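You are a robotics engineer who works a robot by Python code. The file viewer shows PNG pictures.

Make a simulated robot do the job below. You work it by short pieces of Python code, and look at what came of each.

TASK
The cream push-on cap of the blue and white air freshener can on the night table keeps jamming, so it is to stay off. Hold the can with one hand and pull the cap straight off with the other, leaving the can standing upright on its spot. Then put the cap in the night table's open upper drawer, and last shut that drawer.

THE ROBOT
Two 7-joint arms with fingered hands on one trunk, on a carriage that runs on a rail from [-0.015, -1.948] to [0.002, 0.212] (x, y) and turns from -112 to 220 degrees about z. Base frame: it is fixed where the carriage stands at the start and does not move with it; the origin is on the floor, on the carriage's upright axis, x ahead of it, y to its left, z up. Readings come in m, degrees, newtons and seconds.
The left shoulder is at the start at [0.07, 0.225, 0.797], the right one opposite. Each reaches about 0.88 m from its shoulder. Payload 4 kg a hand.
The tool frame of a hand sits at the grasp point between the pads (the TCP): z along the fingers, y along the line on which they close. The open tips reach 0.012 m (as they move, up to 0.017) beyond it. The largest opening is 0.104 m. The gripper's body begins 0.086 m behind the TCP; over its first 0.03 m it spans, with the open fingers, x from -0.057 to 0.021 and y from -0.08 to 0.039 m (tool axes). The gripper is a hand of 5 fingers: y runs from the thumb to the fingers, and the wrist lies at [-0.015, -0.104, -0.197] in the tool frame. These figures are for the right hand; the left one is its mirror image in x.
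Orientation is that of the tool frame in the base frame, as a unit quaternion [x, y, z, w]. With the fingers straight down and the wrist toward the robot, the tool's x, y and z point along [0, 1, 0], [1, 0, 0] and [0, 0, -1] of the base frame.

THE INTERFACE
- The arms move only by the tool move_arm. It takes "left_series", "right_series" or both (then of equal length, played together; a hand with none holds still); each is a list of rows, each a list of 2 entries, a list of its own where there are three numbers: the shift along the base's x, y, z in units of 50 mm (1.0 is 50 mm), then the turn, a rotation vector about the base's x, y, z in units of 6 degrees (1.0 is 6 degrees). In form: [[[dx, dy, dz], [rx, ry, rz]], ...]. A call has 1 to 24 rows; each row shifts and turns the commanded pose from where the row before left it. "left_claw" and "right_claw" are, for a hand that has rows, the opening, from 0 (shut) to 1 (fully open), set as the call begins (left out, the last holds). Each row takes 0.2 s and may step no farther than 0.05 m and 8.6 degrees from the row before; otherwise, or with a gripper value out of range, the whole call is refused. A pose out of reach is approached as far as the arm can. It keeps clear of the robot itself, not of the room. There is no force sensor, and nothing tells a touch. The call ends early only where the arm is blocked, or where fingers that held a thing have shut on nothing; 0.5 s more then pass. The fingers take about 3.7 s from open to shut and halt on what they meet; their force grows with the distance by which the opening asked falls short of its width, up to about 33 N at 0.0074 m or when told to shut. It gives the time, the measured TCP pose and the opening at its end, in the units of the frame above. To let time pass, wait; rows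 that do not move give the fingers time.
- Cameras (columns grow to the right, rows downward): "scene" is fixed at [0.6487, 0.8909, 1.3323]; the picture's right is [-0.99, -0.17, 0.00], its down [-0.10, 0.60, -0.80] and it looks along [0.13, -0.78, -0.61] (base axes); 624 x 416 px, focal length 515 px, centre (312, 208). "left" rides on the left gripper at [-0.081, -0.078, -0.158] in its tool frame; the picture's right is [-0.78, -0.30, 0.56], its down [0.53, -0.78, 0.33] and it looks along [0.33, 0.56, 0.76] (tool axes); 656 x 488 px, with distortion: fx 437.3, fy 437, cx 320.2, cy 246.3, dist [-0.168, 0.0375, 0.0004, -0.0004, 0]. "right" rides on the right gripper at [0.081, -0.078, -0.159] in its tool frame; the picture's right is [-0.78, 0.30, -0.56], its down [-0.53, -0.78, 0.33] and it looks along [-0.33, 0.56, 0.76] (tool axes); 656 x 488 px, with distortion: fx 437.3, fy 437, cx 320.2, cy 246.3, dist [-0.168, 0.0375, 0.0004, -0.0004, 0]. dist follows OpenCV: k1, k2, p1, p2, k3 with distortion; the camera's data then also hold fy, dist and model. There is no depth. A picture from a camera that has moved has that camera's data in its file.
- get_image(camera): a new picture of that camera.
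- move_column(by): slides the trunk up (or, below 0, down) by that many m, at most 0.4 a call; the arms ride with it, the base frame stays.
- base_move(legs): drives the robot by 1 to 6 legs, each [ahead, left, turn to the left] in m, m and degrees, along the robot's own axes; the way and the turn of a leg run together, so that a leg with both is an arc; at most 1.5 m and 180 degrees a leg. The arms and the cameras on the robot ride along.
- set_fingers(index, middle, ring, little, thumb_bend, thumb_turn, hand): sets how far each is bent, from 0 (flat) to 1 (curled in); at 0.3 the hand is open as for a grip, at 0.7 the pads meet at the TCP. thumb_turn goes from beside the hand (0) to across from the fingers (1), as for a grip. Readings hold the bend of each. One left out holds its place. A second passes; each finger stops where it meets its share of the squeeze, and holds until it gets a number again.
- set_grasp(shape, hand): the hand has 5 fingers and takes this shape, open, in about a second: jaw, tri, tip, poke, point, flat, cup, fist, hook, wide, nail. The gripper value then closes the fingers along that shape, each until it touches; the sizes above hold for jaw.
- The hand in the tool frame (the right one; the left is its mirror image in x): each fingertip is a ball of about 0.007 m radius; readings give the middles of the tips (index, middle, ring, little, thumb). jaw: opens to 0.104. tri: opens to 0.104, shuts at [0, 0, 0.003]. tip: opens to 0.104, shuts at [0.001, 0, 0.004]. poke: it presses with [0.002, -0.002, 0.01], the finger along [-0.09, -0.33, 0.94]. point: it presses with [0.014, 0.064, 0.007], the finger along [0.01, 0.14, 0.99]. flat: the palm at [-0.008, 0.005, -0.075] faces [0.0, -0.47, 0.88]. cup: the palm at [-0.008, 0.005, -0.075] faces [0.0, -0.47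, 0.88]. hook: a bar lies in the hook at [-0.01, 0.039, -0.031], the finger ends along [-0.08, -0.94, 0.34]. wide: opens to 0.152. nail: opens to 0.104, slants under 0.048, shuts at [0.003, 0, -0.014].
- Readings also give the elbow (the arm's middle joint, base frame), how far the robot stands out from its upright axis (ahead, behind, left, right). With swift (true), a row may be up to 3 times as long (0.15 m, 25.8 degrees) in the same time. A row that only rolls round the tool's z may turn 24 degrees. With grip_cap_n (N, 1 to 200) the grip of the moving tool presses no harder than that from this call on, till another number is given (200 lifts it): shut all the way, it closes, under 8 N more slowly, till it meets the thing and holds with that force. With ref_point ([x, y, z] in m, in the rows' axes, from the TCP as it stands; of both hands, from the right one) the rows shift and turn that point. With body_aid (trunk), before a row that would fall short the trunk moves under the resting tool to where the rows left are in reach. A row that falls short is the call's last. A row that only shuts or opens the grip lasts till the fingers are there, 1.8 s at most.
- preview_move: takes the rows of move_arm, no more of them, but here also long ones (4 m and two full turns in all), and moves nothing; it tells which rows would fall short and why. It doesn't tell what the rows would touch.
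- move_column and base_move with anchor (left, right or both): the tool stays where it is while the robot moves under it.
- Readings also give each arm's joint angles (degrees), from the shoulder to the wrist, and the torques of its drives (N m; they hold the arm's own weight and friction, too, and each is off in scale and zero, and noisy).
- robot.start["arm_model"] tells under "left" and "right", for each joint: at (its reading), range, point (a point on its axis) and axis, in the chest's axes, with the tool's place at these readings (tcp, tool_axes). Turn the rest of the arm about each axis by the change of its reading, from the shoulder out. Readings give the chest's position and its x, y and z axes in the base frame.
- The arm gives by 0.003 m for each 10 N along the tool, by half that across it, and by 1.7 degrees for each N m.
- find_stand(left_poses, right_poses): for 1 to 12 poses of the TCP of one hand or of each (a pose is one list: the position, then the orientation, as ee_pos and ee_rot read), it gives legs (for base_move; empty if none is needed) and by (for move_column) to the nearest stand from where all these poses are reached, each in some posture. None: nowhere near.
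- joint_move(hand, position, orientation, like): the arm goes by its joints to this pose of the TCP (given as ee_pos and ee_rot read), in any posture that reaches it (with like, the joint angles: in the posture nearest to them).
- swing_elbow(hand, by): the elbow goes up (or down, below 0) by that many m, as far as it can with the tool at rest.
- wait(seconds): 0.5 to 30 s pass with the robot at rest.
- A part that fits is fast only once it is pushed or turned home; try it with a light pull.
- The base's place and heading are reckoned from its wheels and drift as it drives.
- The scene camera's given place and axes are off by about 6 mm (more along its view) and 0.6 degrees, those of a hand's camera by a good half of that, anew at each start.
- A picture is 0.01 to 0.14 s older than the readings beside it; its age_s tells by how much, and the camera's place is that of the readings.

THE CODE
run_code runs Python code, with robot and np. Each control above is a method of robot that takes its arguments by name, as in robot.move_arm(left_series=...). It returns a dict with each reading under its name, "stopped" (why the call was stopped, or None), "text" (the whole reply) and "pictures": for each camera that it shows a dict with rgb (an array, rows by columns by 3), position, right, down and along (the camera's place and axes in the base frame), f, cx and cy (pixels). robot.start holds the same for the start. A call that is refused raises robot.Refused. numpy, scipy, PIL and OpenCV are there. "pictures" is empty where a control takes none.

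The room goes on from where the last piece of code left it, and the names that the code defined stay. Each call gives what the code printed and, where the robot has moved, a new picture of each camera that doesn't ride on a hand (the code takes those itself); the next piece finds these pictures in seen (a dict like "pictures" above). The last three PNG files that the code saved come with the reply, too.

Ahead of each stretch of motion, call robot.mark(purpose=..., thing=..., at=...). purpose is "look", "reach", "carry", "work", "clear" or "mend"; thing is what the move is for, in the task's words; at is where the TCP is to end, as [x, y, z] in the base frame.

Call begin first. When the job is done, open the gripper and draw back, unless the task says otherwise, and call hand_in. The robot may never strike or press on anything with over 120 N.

Request:
begin()

```text
The code runs in /workdir/runs/start0.
time: 0.0
left_ee_pos: [0.4567, 0.4471, 0.9556]
left_ee_rot: [0.707, 0.707, 0.0, 0.0]
left_finger_gap: 0.1036
left_shape: jaw
left_bend: [0.3, 0.3, 0.3, 0.3, 0.3, 0.97]
left_fingertips: [[-0.0061, 0.0578, 0.0036], [0.0117, 0.0591, 0.0047], [0.0285, 0.0605, -0.0001], [0.0437, 0.0568, -0.0188], [0.0002, -0.0593, 0.0026]]
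left_joint angles: [2.2, 122.6, 28.8, 85.4, 117.3, -82.4, 11.1]
left_joint torques: [9.2, 13.54, 8.77, -3.03, -0.19, 1.04, 0.04]
left_elbow: [0.0802, 0.5049, 0.9878]
right_ee_pos: [0.561, -0.0504, 0.9687]
right_ee_rot: [0.707, 0.707, -0.001, 0.0]
right_finger_gap: 0.1037
right_shape: jaw
right_bend: [0.3, 0.3, 0.3, 0.3, 0.3, 0.97]
right_fingertips: [[0.0057, 0.0578, 0.0026], [-0.0113, 0.0593, 0.0042], [-0.0281, 0.0587, -0.0005], [-0.0433, 0.0568, -0.0187], [0.0001, -0.0596, 0.0017]]
right_joint angles: [126.6, 17.5, -78.2, 72.1, -94.0, 101.0, -125.8]
right_joint torques: [14.93, 0.23, 4.03, -3.12, -0.53, -0.62, 0.17]
right_elbow: [0.3309, -0.308, 0.996]
trunk travel left (down, up): [-0.292, 0.648]
robot x, y, heading: [-0.0012, 0.0013, 0.1]
stands out: [0.637, 0.228, 0.579, 2.169]
chest position: [-0.0001, 0.0003, 0.7985]
chest axes: [[1.0, 0.0, 0.0], [0.0, 1.0, 0.0], [0.0, 0.0, 1.0]]
at 0 s; pictures: scene
```

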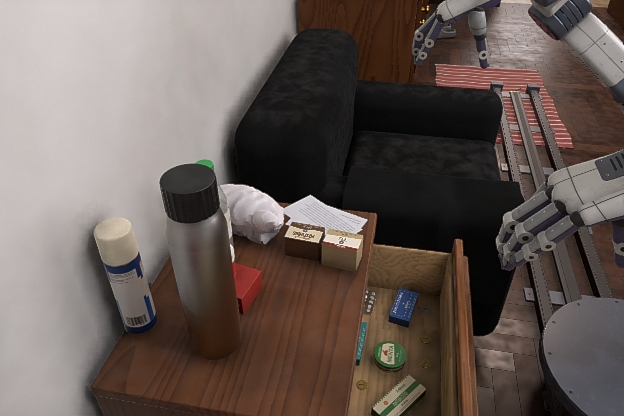

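```python
from PIL import Image
import json
print(robot.start.keys())
print(robot.start['arm_model'])
P={}
for c in ['scene','left','right']:
    r=robot.get_image(camera=c)
    p=r['pictures'][c]; P[c]=p
    print(c,{k:v for k,v in p.items() if k!='rgb'})
    im=Image.fromarray(p['rgb']); im=im.resize((im.width*2,im.height*2),Image.LANCZOS); im.save(f'{c}0.png')
P0=P
```

```text
dict_keys(['stopped', 'text', 'time', 'left_ee_pos', 'left_ee_rot', 'left_finger_gap', 'left_shape', 'left_bend', 'left_fingertips', 'left_joint angles', 'left_joint torques', 'left_elbow', 'right_ee_pos', 'right_ee_rot', 'right_finger_gap', 'right_shape', 'right_bend', 'right_fingertips', 'right_joint angles', 'right_joint torques', 'right_elbow', 'trunk travel left (down, up)', 'robot x, y, heading', 'stands out', 'chest position', 'chest axes', 'pictures', 'arm_model'])
{'left': {'at': [2.15, 122.6, 28.81, 85.39, 117.26, -82.45, 11.11], 'range': [[-66.0, 170.0], [-23.0, 147.0], [-147.0, 147.0], [2.0, 144.0], [-164.0, 164.0], [-115.0, 115.0], [-172.0, 172.0]], 'point': [[0.07, 0.155, 0.0], [0.07, 0.225, 0.0], [0.0679, 0.3109, 0.0549], [0.0803, 0.5062, 0.1918], [0.1662, 0.5039, 0.2511], [0.3524, 0.4623, 0.3556], [0.3855, 0.4623, 0.3117]], 'axis': [[0.0, -1.0, 0.0], [0.9993, 0.0, 0.0376], [0.0202, -0.8424, -0.5384], [0.5093, 0.4721, -0.7195], [-0.8559, 0.1911, -0.4805], [-0.1539, -0.9812, -0.1161], [-0.6019, -0.0001, 0.7986]], 'slides': [False, False, False, False, False, False, False], 'tcp': [0.4569, 0.4473, 0.1584], 'tool_axes': [[0.0, 1.0, 0.0002], [1.0, 0.0, 0.0001], [0.0001, 0.0002, -1.0]]}, 'right': {'at': [126.61, 17.5, -78.23, 72.13, -93.98, 100.97, -125.78], 'range': [[-66.0, 170.0], [-23.0, 147.0], [-147.0, 147.0], [2.0, 144.0], [-164.0, 164.0], [-115.0, 115.0], [-172.0, 172.0]], 'point':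 [[0.07, -0.155, 0.0], [0.07, -0.225, 0.0], [0.1481, -0.2557, 0.058], [0.3326, -0.3086, 0.2002], [0.3817, -0.2385, 0.2598], [0.4565, -0.0652, 0.3681], [0.4896, -0.0652, 0.3242]], 'axis': [[0.0, -1.0, 0.0], [0.5964, 0.0, -0.8027], [0.7656, -0.3007, 0.5688], [-0.6331, -0.1945, 0.7493], [0.344, 0.7964, 0.4974], [-0.6478, 0.5848, -0.4882], [0.6018, 0.0, -0.7986]], 'slides': [False, False, False, False, False, False, False], 'tcp': [0.561, -0.0502, 0.1708], 'tool_axes': [[0.0, 1.0, 0.0], [1.0, 0.0, 0.0], [0.0, 0.0, -1.0]]}}
scene {'position': array([0.6487, 0.8909, 1.3323]), 'right': array([-0.9856, -0.169 ,  0.    ]), 'down': array([-0.1023,  0.5966, -0.796 ]), 'along': array([ 0.1345, -0.7845, -0.6053]), 'f': 514.6, 'cx': 312.0, 'cy': 208.0, 'age_s': 0.051}
left {'position': array([0.3781, 0.3665, 1.1139]), 'right': array([-0.296 , -0.7759, -0.557 ]), 'down': array([-0.7766,  0.5351, -0.3326]), 'along': array([ 0.5562,  0.3341, -0.7609]), 'f': 437.3, 'cx': 320.2, 'cy': 246.3, 'fy': 437.0, 'dist': array([-0.168 ,  0.0375,  0.0004, -0.0004,  0.    ]), 'model': 'radial', 'age_s': 0.024}
right {'position': array([0.4824, 0.0317, 1.1273]), 'right': array([ 0.2962, -0.7761,  0.5567]), 'down': array([-0.7761, -0.5353, -0.3334]), 'along': array([ 0.5567, -0.3333, -0.7609]), 'f': 437.3, 'cx': 320.2, 'cy': 246.3, 'fy': 437.0, 'dist': array([-0.168 ,  0.0375,  0.0004, -0.0004,  0.    ]), 'model': 'radial', 'age_s': 0.027}
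at 0 s; pictures: scene0.png, left0.png, right0.png
```

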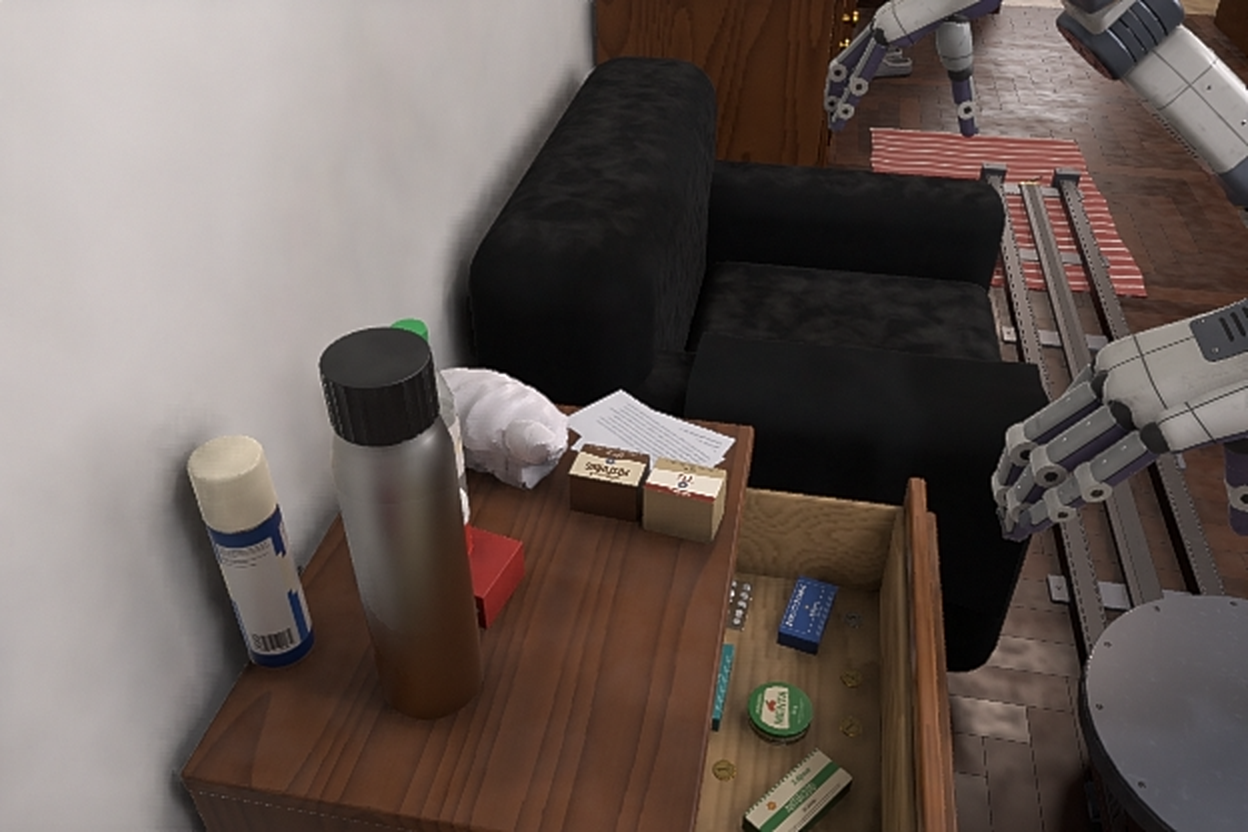

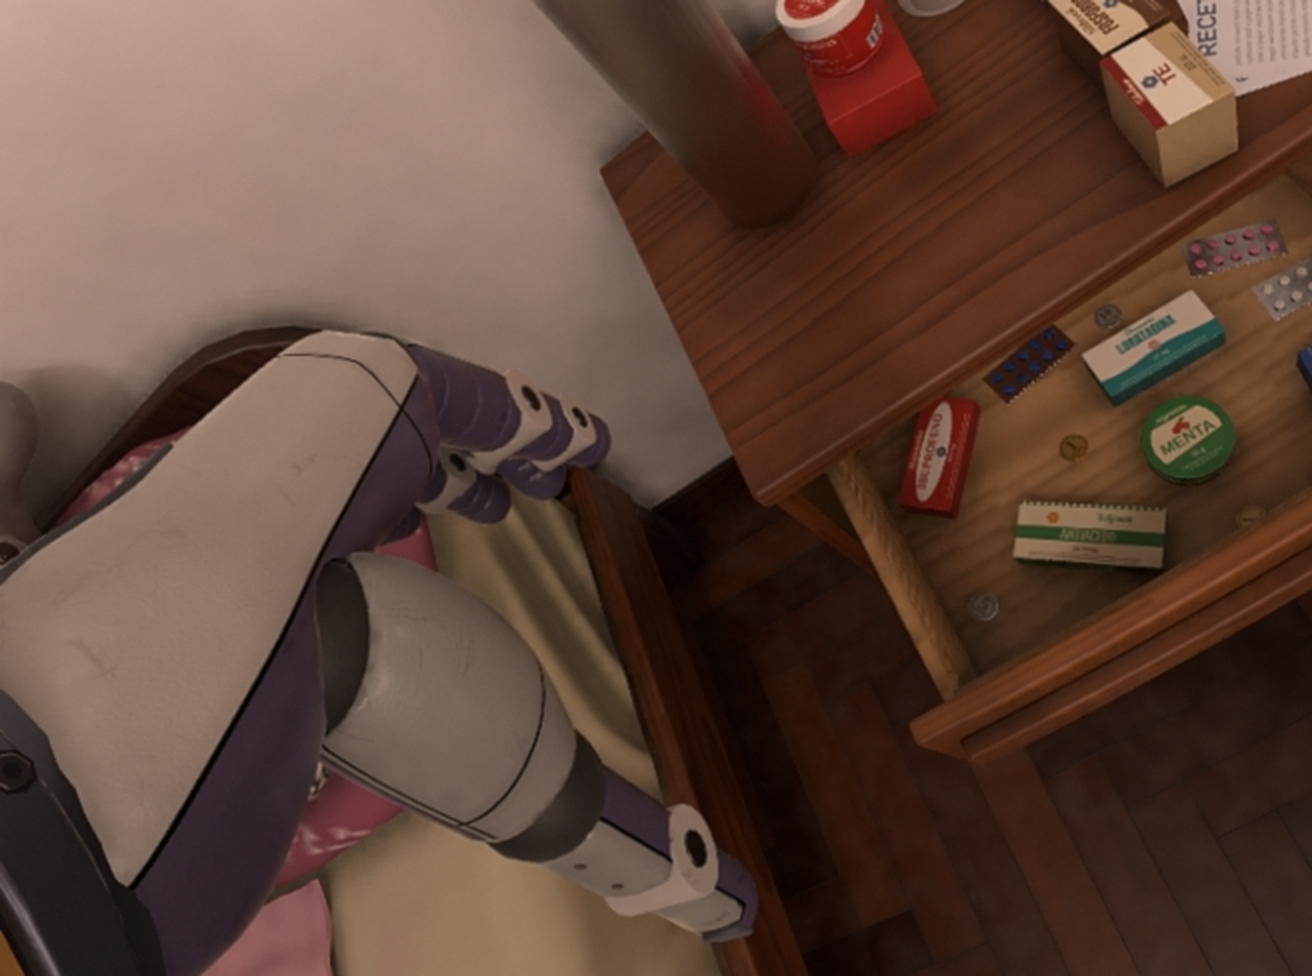

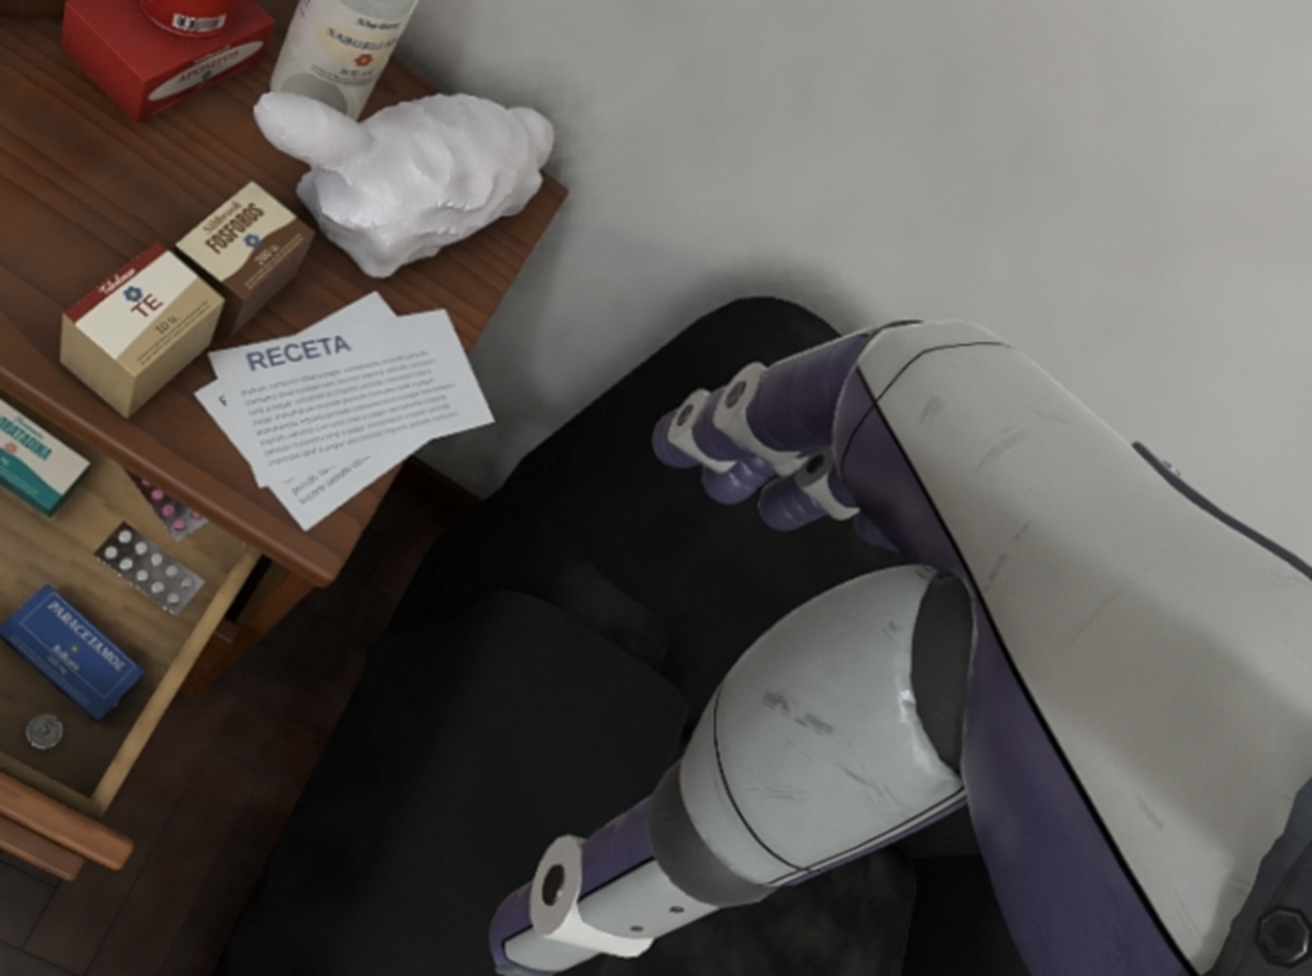

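```python
import cv2
from scipy.spatial.transform import Rotation as R
np.set_printoptions(precision=4,suppress=True)
def ray(p,u,v):
    if 'dist' in p:
        K=np.array([[p['f'],0,p['cx']],[0,p['fy'],p['cy']],[0,0,1]])
        x,y=cv2.undistortPointsIter(np.array([[[u,v]]],float),K,np.array(p['dist']),None,None,(3,100,1e-9))[0,0]
    else: x=(u-p['cx'])/p['f']; y=(v-p['cy'])/p['f']
    d=np.array(p['along'])+x*np.array(p['right'])+y*np.array(p['down'])
    return np.array(p['position']),d/np.linalg.norm(d)
def proj(p,X):
    X=np.atleast_2d(X)-p['position']
    c=np.stack([X@p['right'],X@p['down'],X@p['along']],1)
    if 'dist' in p:
        K=np.array([[p['f'],0,p['cx']],[0,p['fy'],p['cy']],[0,0,1]])
        return cv2.projectPoints(c,np.zeros(3),np.zeros(3),K,np.array(p['dist']))[0][:,0]
    return c[:,:2]/c[:,2:]*p['f']+[p['cx'],p['cy']]
def tri(*rs):
    A=np.zeros((3,3));b=np.zeros(3)
    for o,d in rs:
        M=np.eye(3)-np.outer(d,d);A+=M;b+=M@o
    X=np.linalg.solve(A,b)
    return X,[round(float(np.linalg.norm(np.cross(X-o,d))),4) for o,d in rs]
def onz(r,z):
    o,d=r; return o+d*(z-o[2])/d[2]
def crop(p,box,s,name):
    im=Image.fromarray(p['rgb']).crop(box); im=im.resize((im.width*s,im.height*s),Image.BICUBIC); im.save(name)
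S,L,Rr=P['scene'],P['left'],P['right']
h=lambda p,u,v: ray(p,u/2-.25,v/2-.25)
print('back left',tri(h(S,181,775),h(L,601,172)))
print('front right',tri(h(S,752,428),h(Rr,335,577)))
print('TE front left bottom',tri(h(S,712,543),h(L,1166,186)))
print('TE front left top',tri(h(S,717,503),h(L,1157,130),h(Rr,62,313)))
print('TE front right top',tri(h(S,727,471),h(L,1236,93),h(Rr,135,372)))
print('drawer front right top',tri(h(S,918,480),h(Rr,130,845)))
print('red box fl bottom',tri(h(S,486,629),h(L,852,157)))
print('red box fr bottom',tri(h(S,524,575),h(L,937,112),h(Rr,138,121)))
crop(S,(70,140,290,400),5,'a.png')
```

```text
back left (array([1.0577, 0.4973, 0.6371]), [0.0037, 0.0037])
front right (array([ 0.6649, -0.021 ,  0.6333]), [0.0038, 0.0038])
TE front left bottom (array([0.685 , 0.1891, 0.6511]), [0.001, 0.001])
TE front left top (array([0.6895, 0.1774, 0.6895]), [0.0056, 0.008, 0.0059])
TE front right top (array([0.6838, 0.1302, 0.6879]), [0.0057, 0.0083, 0.0058])
drawer front right top (array([0.4857, 0.0031, 0.6038]), [0.0074, 0.0074])
red box fl bottom (array([0.868 , 0.3199, 0.6414]), [0.0021, 0.0021])
red box fr bottom (array([0.8576, 0.2463, 0.6349]), [0.0041, 0.0073, 0.0055])
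at 0 s; pictures: a.png
```

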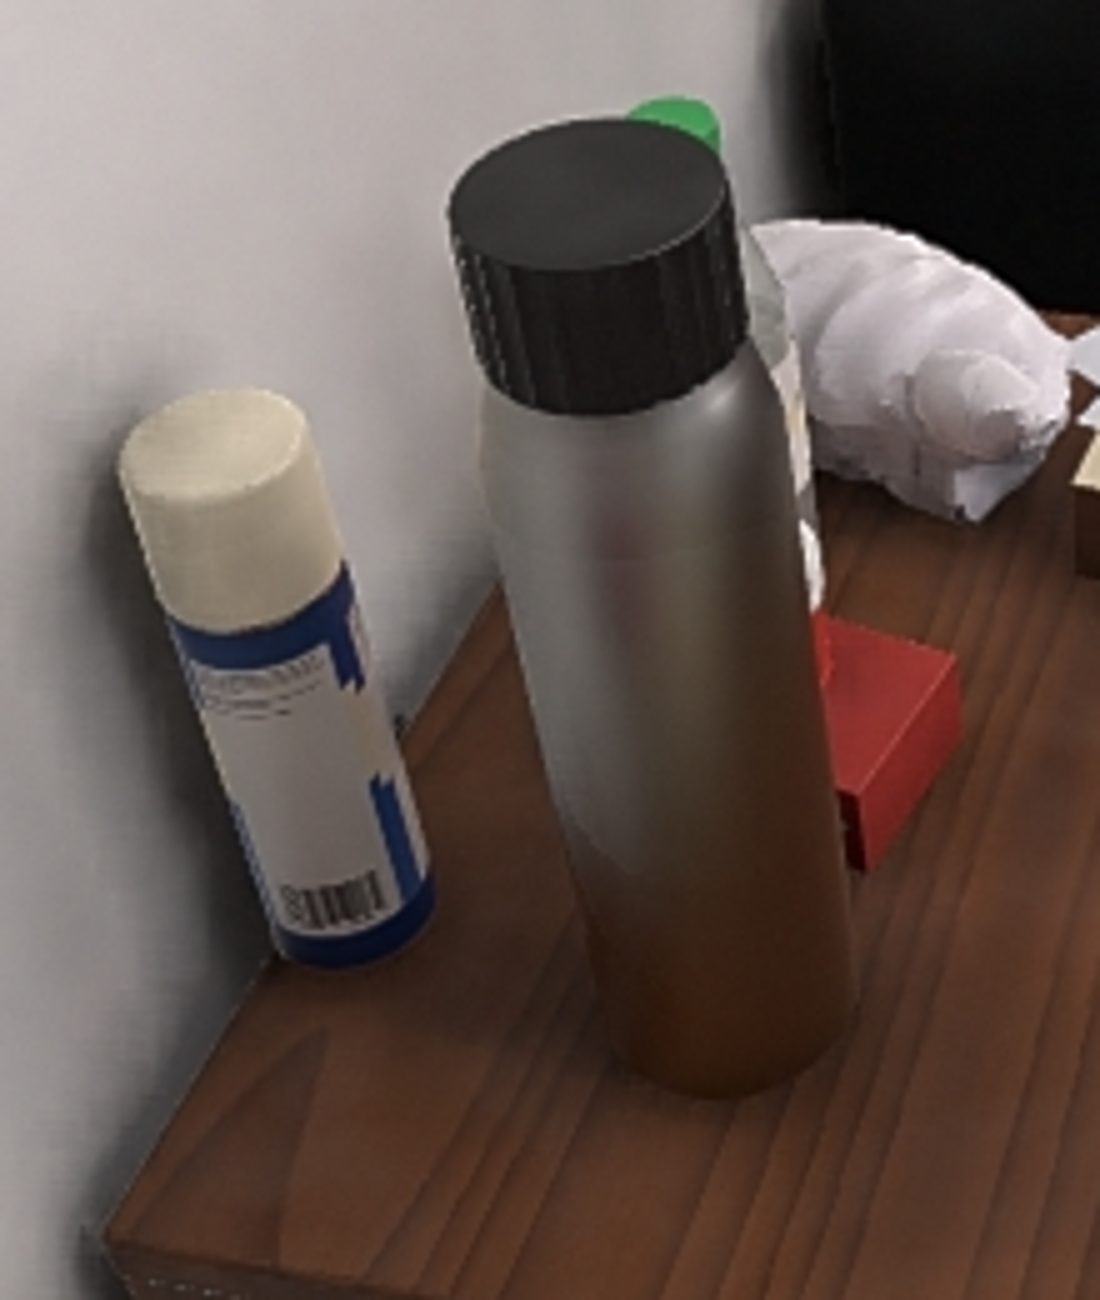

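```python
crop(S,(270,180,490,416),5,'a.png')
crop(L,(400,0,656,260),5,'b.png')
crop(Rr,(0,80,260,450),4,'c.png')
```

```text
at 0 s; pictures: a.png, b.png, c.png
```

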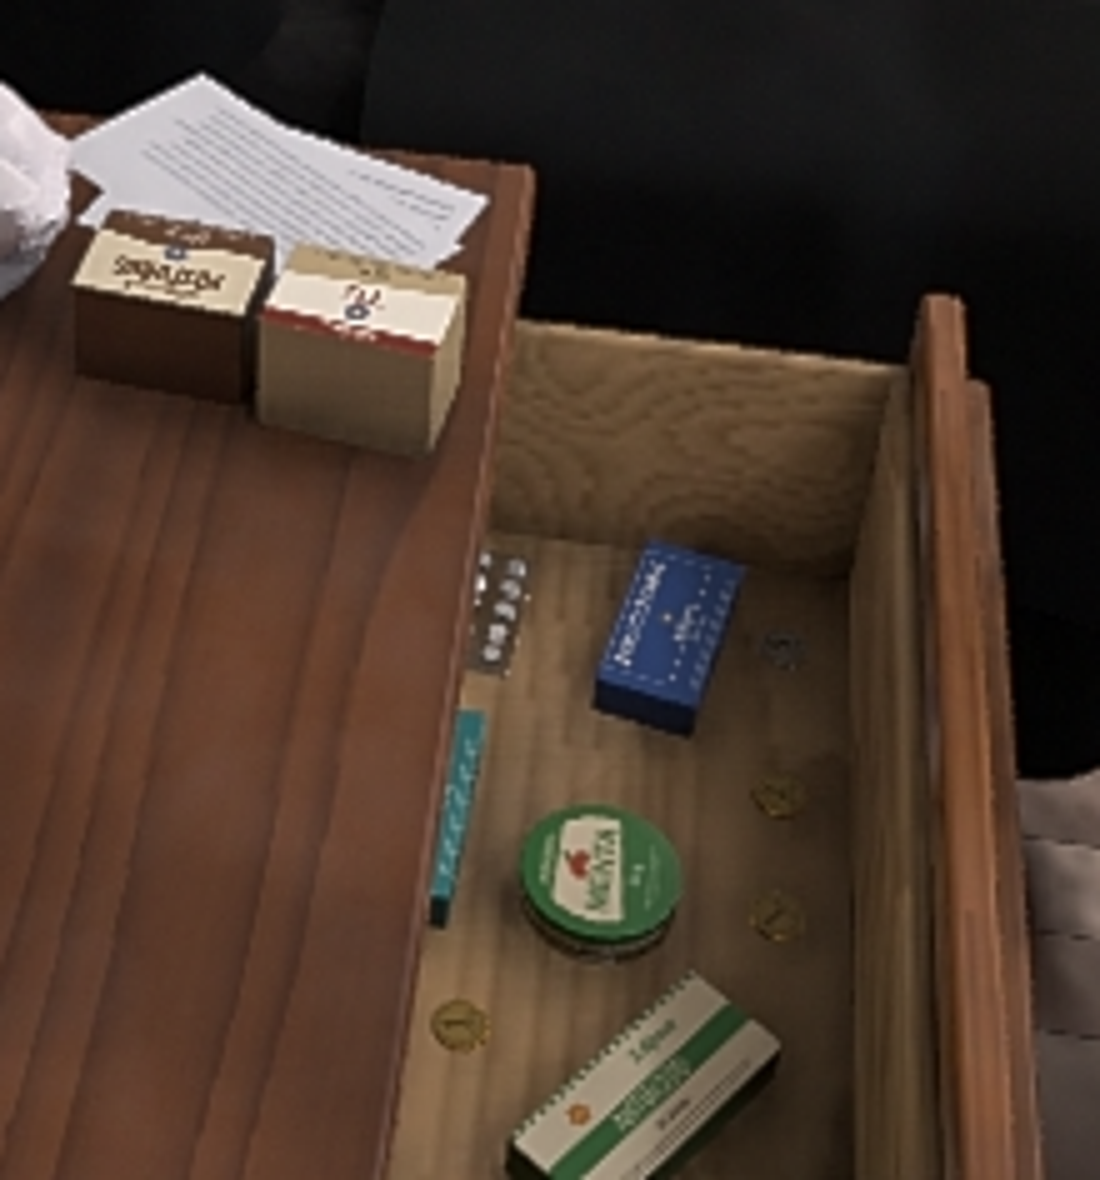

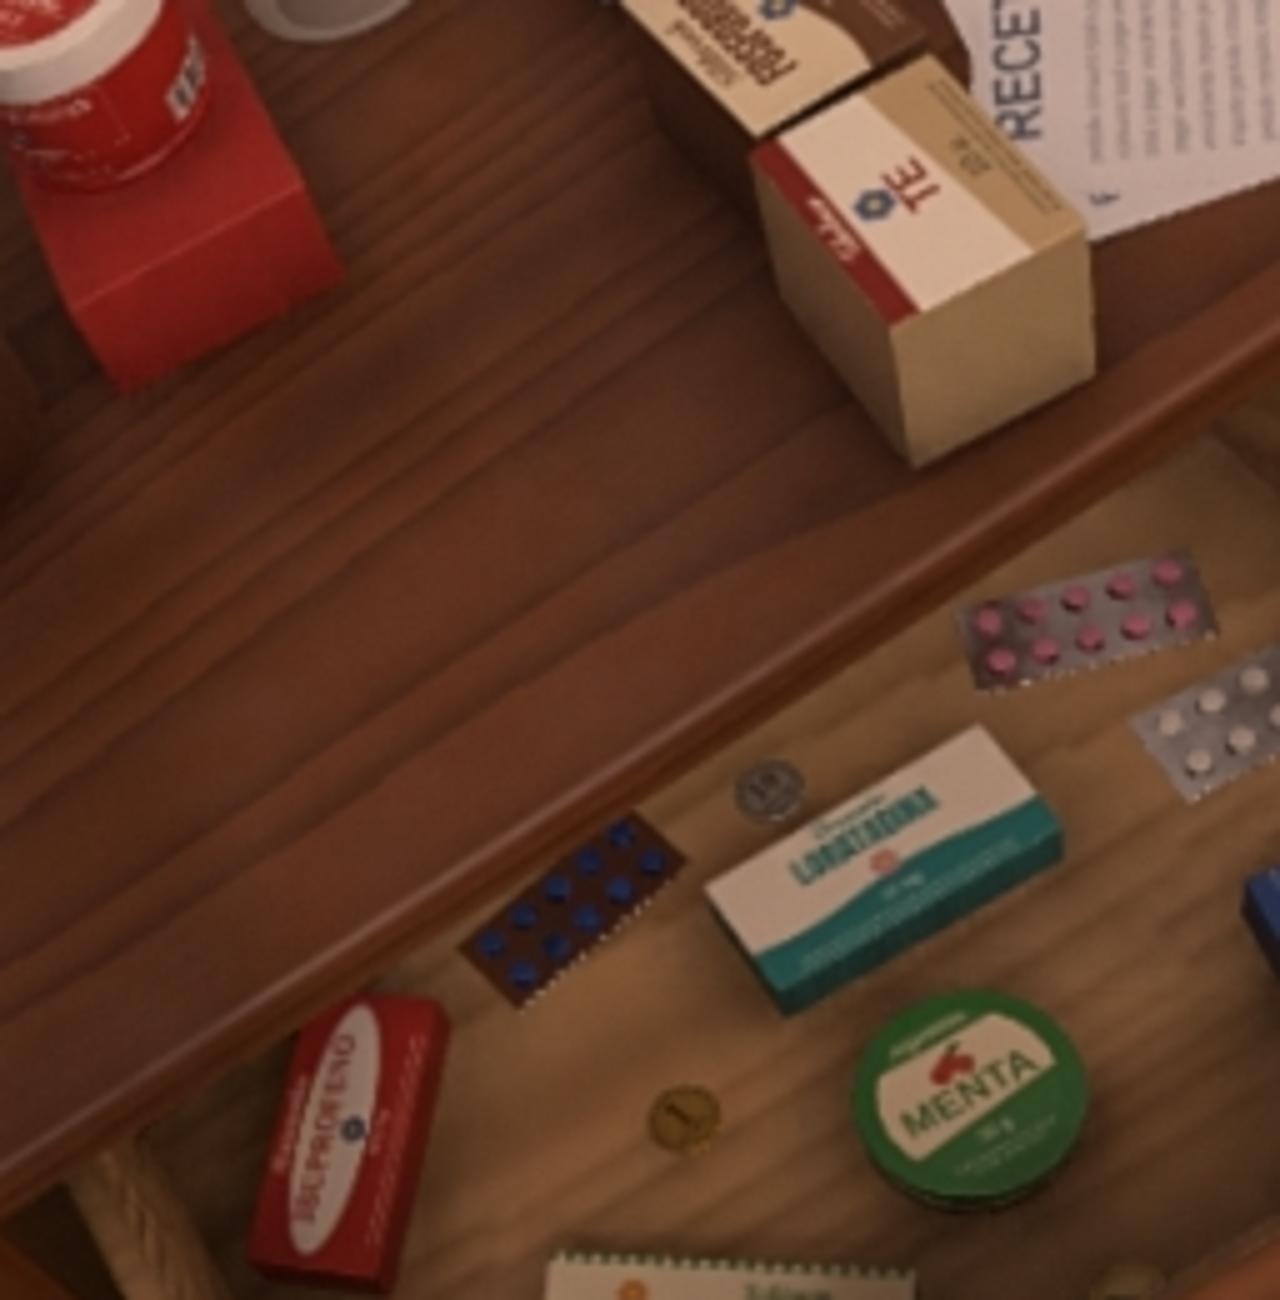

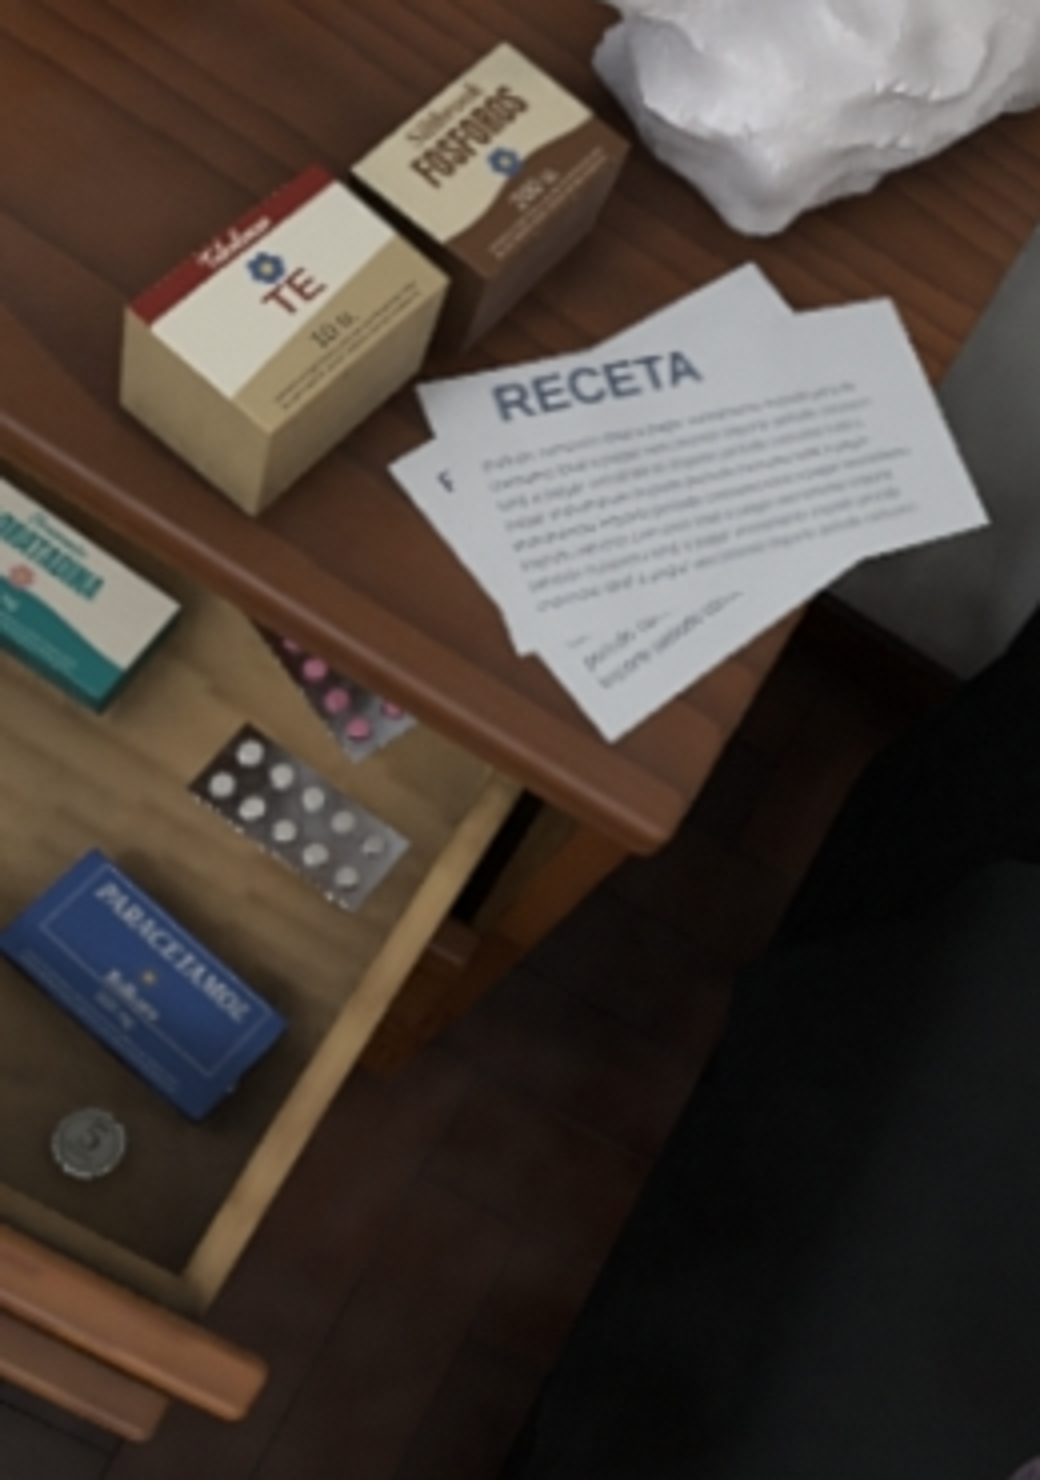

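```python
from scipy.optimize import least_squares
cs=lambda u,v:(270+u/5-.5,180+v/5-.5)
cl=lambda u,v:(400+u/5-.5,v/5-.5)
cr=lambda u,v:(u/4-.5,80+v/4-.5)
cs1=lambda u,v:(70+u/5-.5,140+v/5-.5)
hh=lambda u,v:(u/2-.5,v/2-.5)
obs={
'te_flower':{'S':cs(357,312),'L':cl(875,206),'R':cr(266,269)},
'fos_flower':{'S':cs(177,252),'L':cl(777,3),'R':cr(506,162)},
'te_flt':{'S':cs(435,356),'L':cl(891,326),'R':cr(127,308)},
'te_blt':{'S':cs(260,318),'L':cl(751,156),'R':cr(320,165)},
'te_frt':{'S':cs(466,277),'L':cl(1086,222),'R':cr(268,433)},
'te_brt':{'S':cs(300,243),'L':cl(927,55),'R':cr(449,277)},
'te_flb':{'S':cs(430,455),'L':cl(916,468),'R':cr(120,400)},
'fos_flt':{'S':cs(243,317),'L':cl(757,137),'R':cr(352,169)},
'fos_blt':{'S':cs(73,284),'R':cr(505,42)},
'paper1':{'S':cs(203,72),'R':cr(990,522)},
'paper2':{'S':cs(489,198),'R':cr(612,742)},
'coin1':{'S':cs(460,1025),'L':cl(685,1119)},
'coin5':{'S':cs(782,650),'R':cr(89,1143)},
'menta':{'S':cs(577,863),'L':cl(952,1066)},
'para_o':{'S':cs(667,617),'R':cr(150,977)},
'lora_fr':{'S':cs(485,711),'L':cl(1062,826),'R':cr(100,703)},
'lora_br':{'L':cl(980,724),'R':cr(180,606)},
'lora_fl':{'L':cl(884,862),'R':cr(22,577)},
'pill':{'L':cl(1198,762),'R':cr(221,785)},
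'pinkpill':{'L':cl(1182,613),'R':cr(358,729)},
'red_flb':{'S':cs1(866,872),'L':cl(127,393)},
'red_flt':{'S':cs1(860,797),'L':cl(76,305)},
'red_frt':{'S':cs1(955,655),'L':cl(301,182)},
'red_frb':{'S':cs1(962,735),'L':cl(345,272),'R':hh(138,122)},
'tab_bl':{'S':cs1(103,1238),'L':hh(601,172)},
}
cams={'S':S,'L':L,'R':Rr}
def adj(p,x):
    q=dict(p);Rm=R.from_rotvec(x[3:6]).as_matrix()
    q['position']=p['position']+x[:3]
    for k in['right','down','along']: q[k]=Rm@p[k]
    return q
names=list(obs)
X0=np.array([tri(*[ray(cams[c],*uv) for c,uv in obs[n].items()])[0] for n in names])
tabpts=['te_flb','red_flb','red_frb','tab_bl','paper2']
def res(x):
    cc={c:adj(cams[c],x[6*i:6*i+6]) for i,c in enumerate('SLR')}
    X=x[18:].reshape(-1,3);r=[]
    for n,Xi in zip(names,X):
        for c,uv in obs[n].items(): r+=list((proj(cc[c],Xi)[0]-uv)/0.5)
    for i,s in enumerate([1,.55,.55]):
        r+=list(x[6*i:6*i+3]/(.004*s))+list(x[6*i+3:6*i+6]/(np.radians(.4)*s))
    z=np.array([X[names.index(n)][2] for n in tabpts]); r+=list((z-z.mean())/.001)
    return np.array(r)
sol=least_squares(res,np.r_[np.zeros(18),X0.ravel()],x_scale=.01)
print(sol.cost,sol.x[:18].reshape(3,6))
for n,X in zip(names,sol.x[18:].reshape(-1,3)):print(n,X)
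print(np.round(res(sol.x),1))
crop(S,(400,0,520,80),10,'a.png')
crop(S,(480,140,624,290),8,'b.png')
```

```text
24.149792959310023 [[ 0.0021  0.0014 -0.0031  0.004  -0.0056  0.007 ]
 [-0.0039 -0.0021  0.0044 -0.0018 -0.0008 -0.0046]
 [ 0.0033  0.0017 -0.0035  0.0011 -0.0031 -0.0007]]
te_flower [0.7302 0.1553 0.681 ]
fos_flower [0.806  0.127  0.6774]
te_flt [0.6985 0.175  0.6811]
te_blt [0.7669 0.1642 0.6801]
te_frt [0.691  0.1272 0.681 ]
te_brt [0.7593 0.1172 0.6811]
te_flb [0.698  0.1752 0.6289]
fos_flt [0.7744 0.158  0.6757]
fos_blt [0.8428 0.1514 0.6765]
paper1 [ 0.8302 -0.061   0.6285]
paper2 [0.6903 0.0082 0.6275]
coin1 [0.6646 0.299  0.4477]
coin5 [0.5415 0.0819 0.4452]
menta [0.6252 0.2297 0.4666]
para_o [0.5953 0.0927 0.4689]
lora_fr [0.6685 0.1597 0.4681]
lora_br [0.7121 0.1575 0.4696]
lora_fl [0.691 0.207 0.469]
pill [0.6694 0.1114 0.4515]
pinkpill [0.7135 0.0823 0.4528]
red_flb [0.8827 0.3148 0.6278]
red_flt [0.8821 0.3144 0.6676]
red_frt [0.8661 0.2444 0.6693]
red_frb [0.8668 0.2444 0.6289]
tab_bl [1.0739 0.497  0.6273]
[ 0.4  0.6  0.1 -0.2  0.2 -0.2 -0.1  0.1  0.5  0.2  0.1 -0.5  0.2  0.4
  0.3 -0.1  0.1 -0.3 -0.2  0.7  0.  -0.9 -0.4  0.3  0.8  0.2  0.3  0.5
  0.6 -0.8 -1.  -0.3  0.2 -0.2 -0.6  0.3  0.1  1.3 -0.6 -0.8  0.   0.9
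 -0.2 -0.6 -0.5 -0.  -0.2  0.6 -0.3 -0.3 -0.2  0.2 -0.1 -0.2 -0.1  0.1
  0.3 -0.6 -0.1 -0.2 -0.1 -0.1  0.   0.1  0.1  0.   0.  -0.   0.   0.
 -0.  -0.  -0.5 -0.2 -0.2  0.3  0.5  0.5  1.   0.4  0.4 -1.3 -0.2 -0.2
 -0.1  0.3  0.2  0.1  0.  -0.2  0.2  0.2  0.1 -0.2  0.   0.   0.  -0.
  0.3  0.1 -0.3 -0.3 -0.6 -1.2  0.1  1.1  0.   0.  -0.  -0.  -0.7 -0.9
 -0.4  1.2  0.3  0.7  0.8  0.5 -1.  -1.3  0.5  0.4 -0.8  0.6 -0.8  1.
 -1.8 -1.   2.  -0.5 -0.2 -1.2  1.5  0.8 -1.6  0.3 -0.8 -0.2  0.8 -0.3
  0.8 -0.8 -0.5]
at 0 s; pictures: a.png, b.png
```

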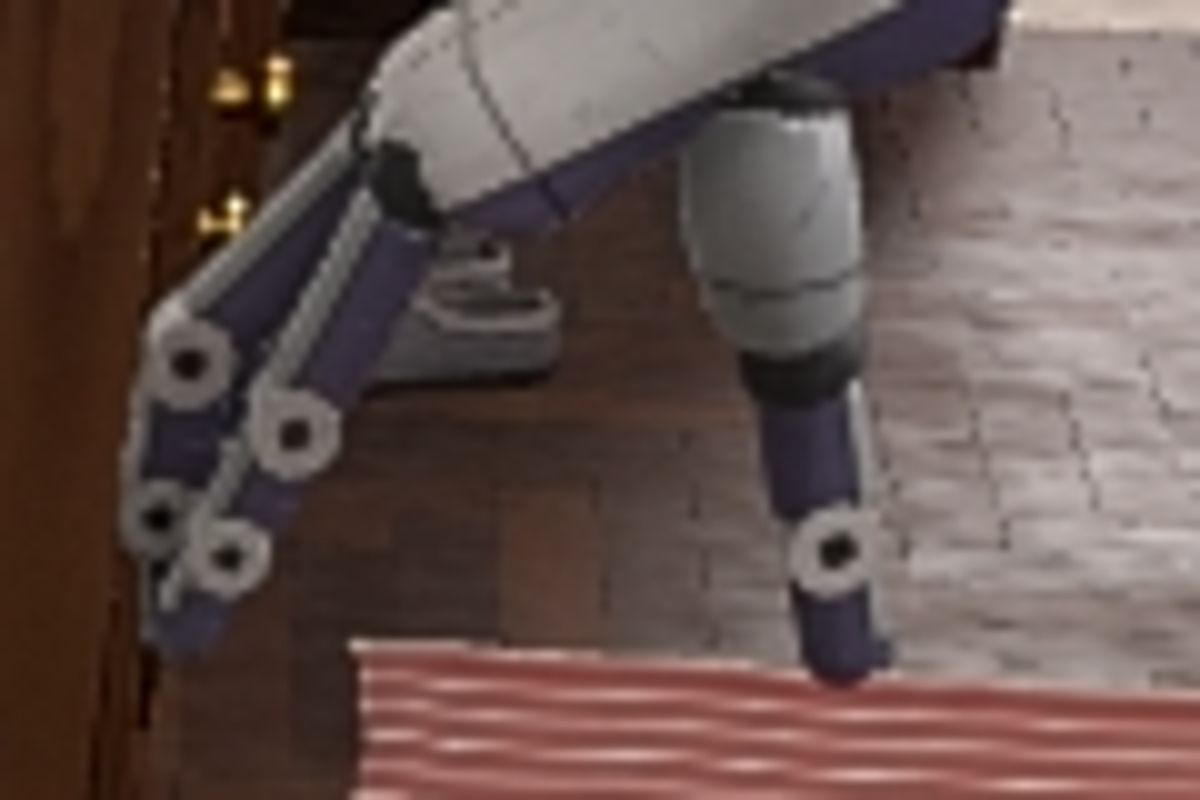

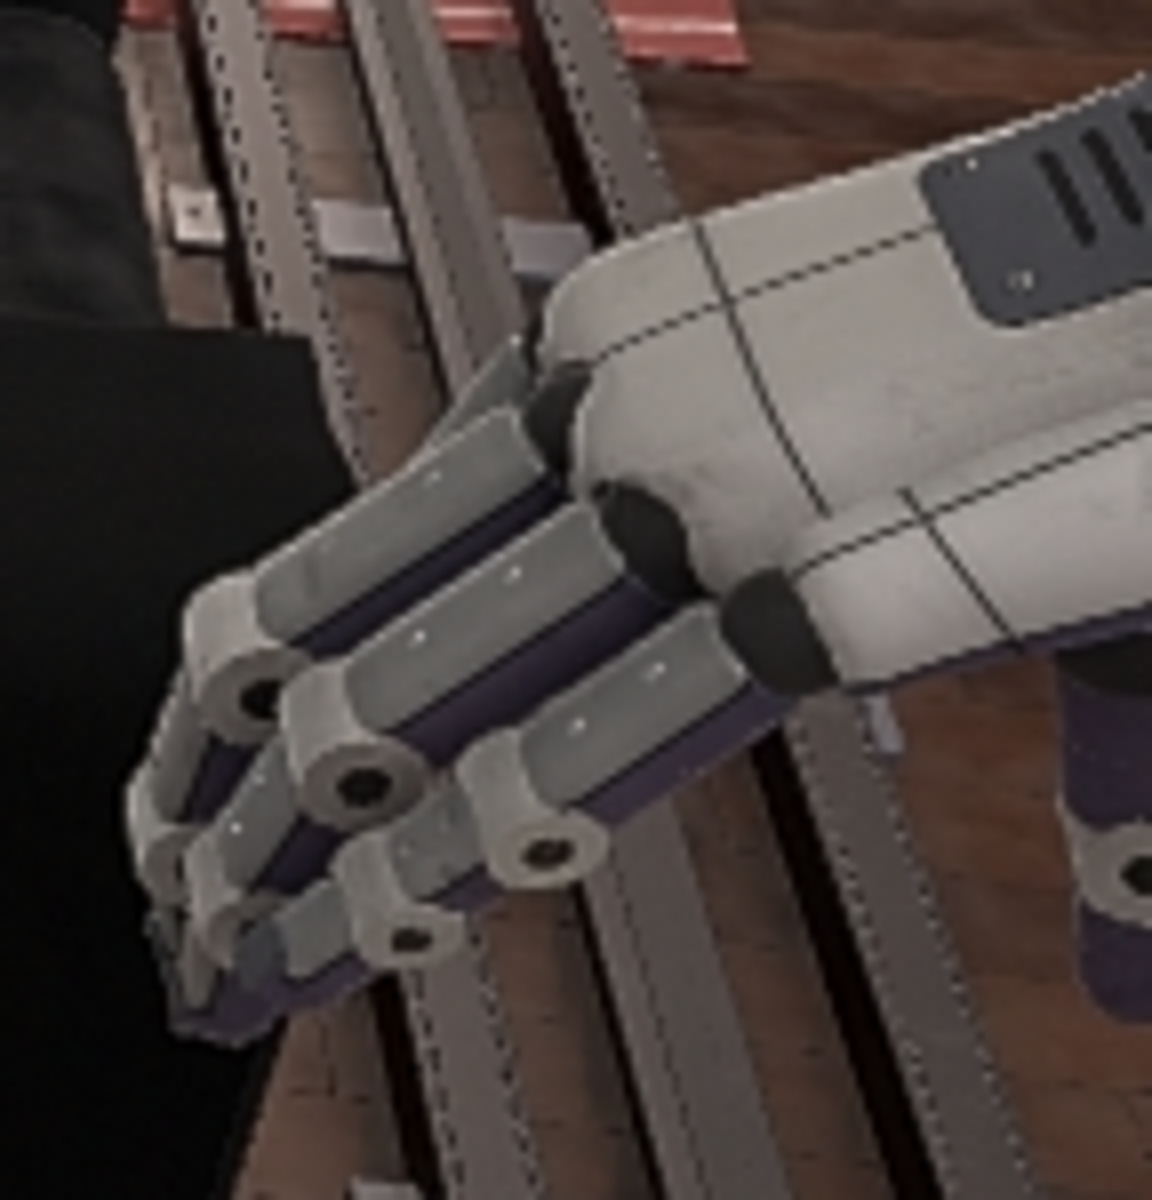

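```python
st=robot.start
def tips(r,hand):
    return np.array(r[hand+'_ee_pos'])+R.from_quat(r[hand+'_ee_rot']).apply(r[hand+'_fingertips'])
S1=adj(S,sol.x[:6]);L1=adj(L,sol.x[6:12]);R1=adj(Rr,sol.x[12:18])
for c in (S,S1):
    print((proj(c,tips(st,'right'))+.5-[400,0])*10)
    print((proj(c,tips(st,'left'))+.5-[480,140])*8)
for c in (L,L1): print((proj(c,tips(st,'left'))+.5)*2)
for c in (Rr,R1): print((proj(c,tips(st,'right'))+.5)*2)
from PIL import ImageDraw
def over(p,box,s,name,pts=[],lines=[],balls=[]):
    im=Image.fromarray(p['rgb']).crop(box); im=im.resize((im.width*s,im.height*s),Image.BICUBIC)
    d=ImageDraw.Draw(im)
    f=lambda X:(proj(p,X)+.5-box[:2])*s
    for X in pts:
        u,v=f(X)[0]; d.ellipse([u-3,v-3,u+3,v+3],fill='red')
    for X,rad in balls:
        u,v=f(X)[0]; rr=rad/((X-p['position'])@p['along'])*p['f']*s; d.ellipse([u-rr,v-rr,u+rr,v+rr],outline='yellow')
    for Ln in lines:
        d.line([tuple(a) for a in f(np.array(Ln))],fill='lime',width=1)
    im.save(name)
over(L,(200,170,400,488),4,'a.png',balls=[(X,.007) for X in tips(st,'left')])
over(Rr,(230,170,430,488),4,'b.png',balls=[(X,.007) for X in tips(st,'right')])
```

```text
[[139.3585 659.874 ]
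 [131.5824 633.1023]
 [139.071  576.0173]
 [161.6629 453.8989]
 [791.2387 684.4   ]]
[[ 177.508   897.9592]
 [ 181.5951  991.0226]
 [ 194.3163 1050.6895]
 [ 274.0773 1030.2842]
 [1102.621  1024.7831]]
[[202.8924 621.3123]
 [194.8613 594.7201]
 [202.2457 537.5309]
 [224.9535 414.7468]
 [859.5024 643.5718]]
[[ 241.0669  863.5501]
 [ 245.6263  956.5459]
 [ 259.0434 1015.8406]
 [ 340.5252  994.2891]
 [1176.9493  990.4362]]
[[610.1755 445.963 ]
 [559.9541 481.0303]
 [501.1669 504.6526]
 [413.3085 523.6879]
 [752.1155 920.4633]]
[[607.5267 449.0396]
 [558.7066 483.2953]
 [501.4517 506.4468]
 [416.0154 525.0797]
 [745.6482 907.0754]]
[[680.0289 450.0229]
 [726.7696 483.3694]
 [783.6446 512.8177]
 [871.3243 527.0465]
 [537.063  925.4006]]
[[688.8812 460.2354]
 [736.1224 493.7601]
 [793.8432 523.466 ]
 [883.2932 538.0258]
 [547.2164 949.1745]]
at 0 s; pictures: a.png, b.png
```

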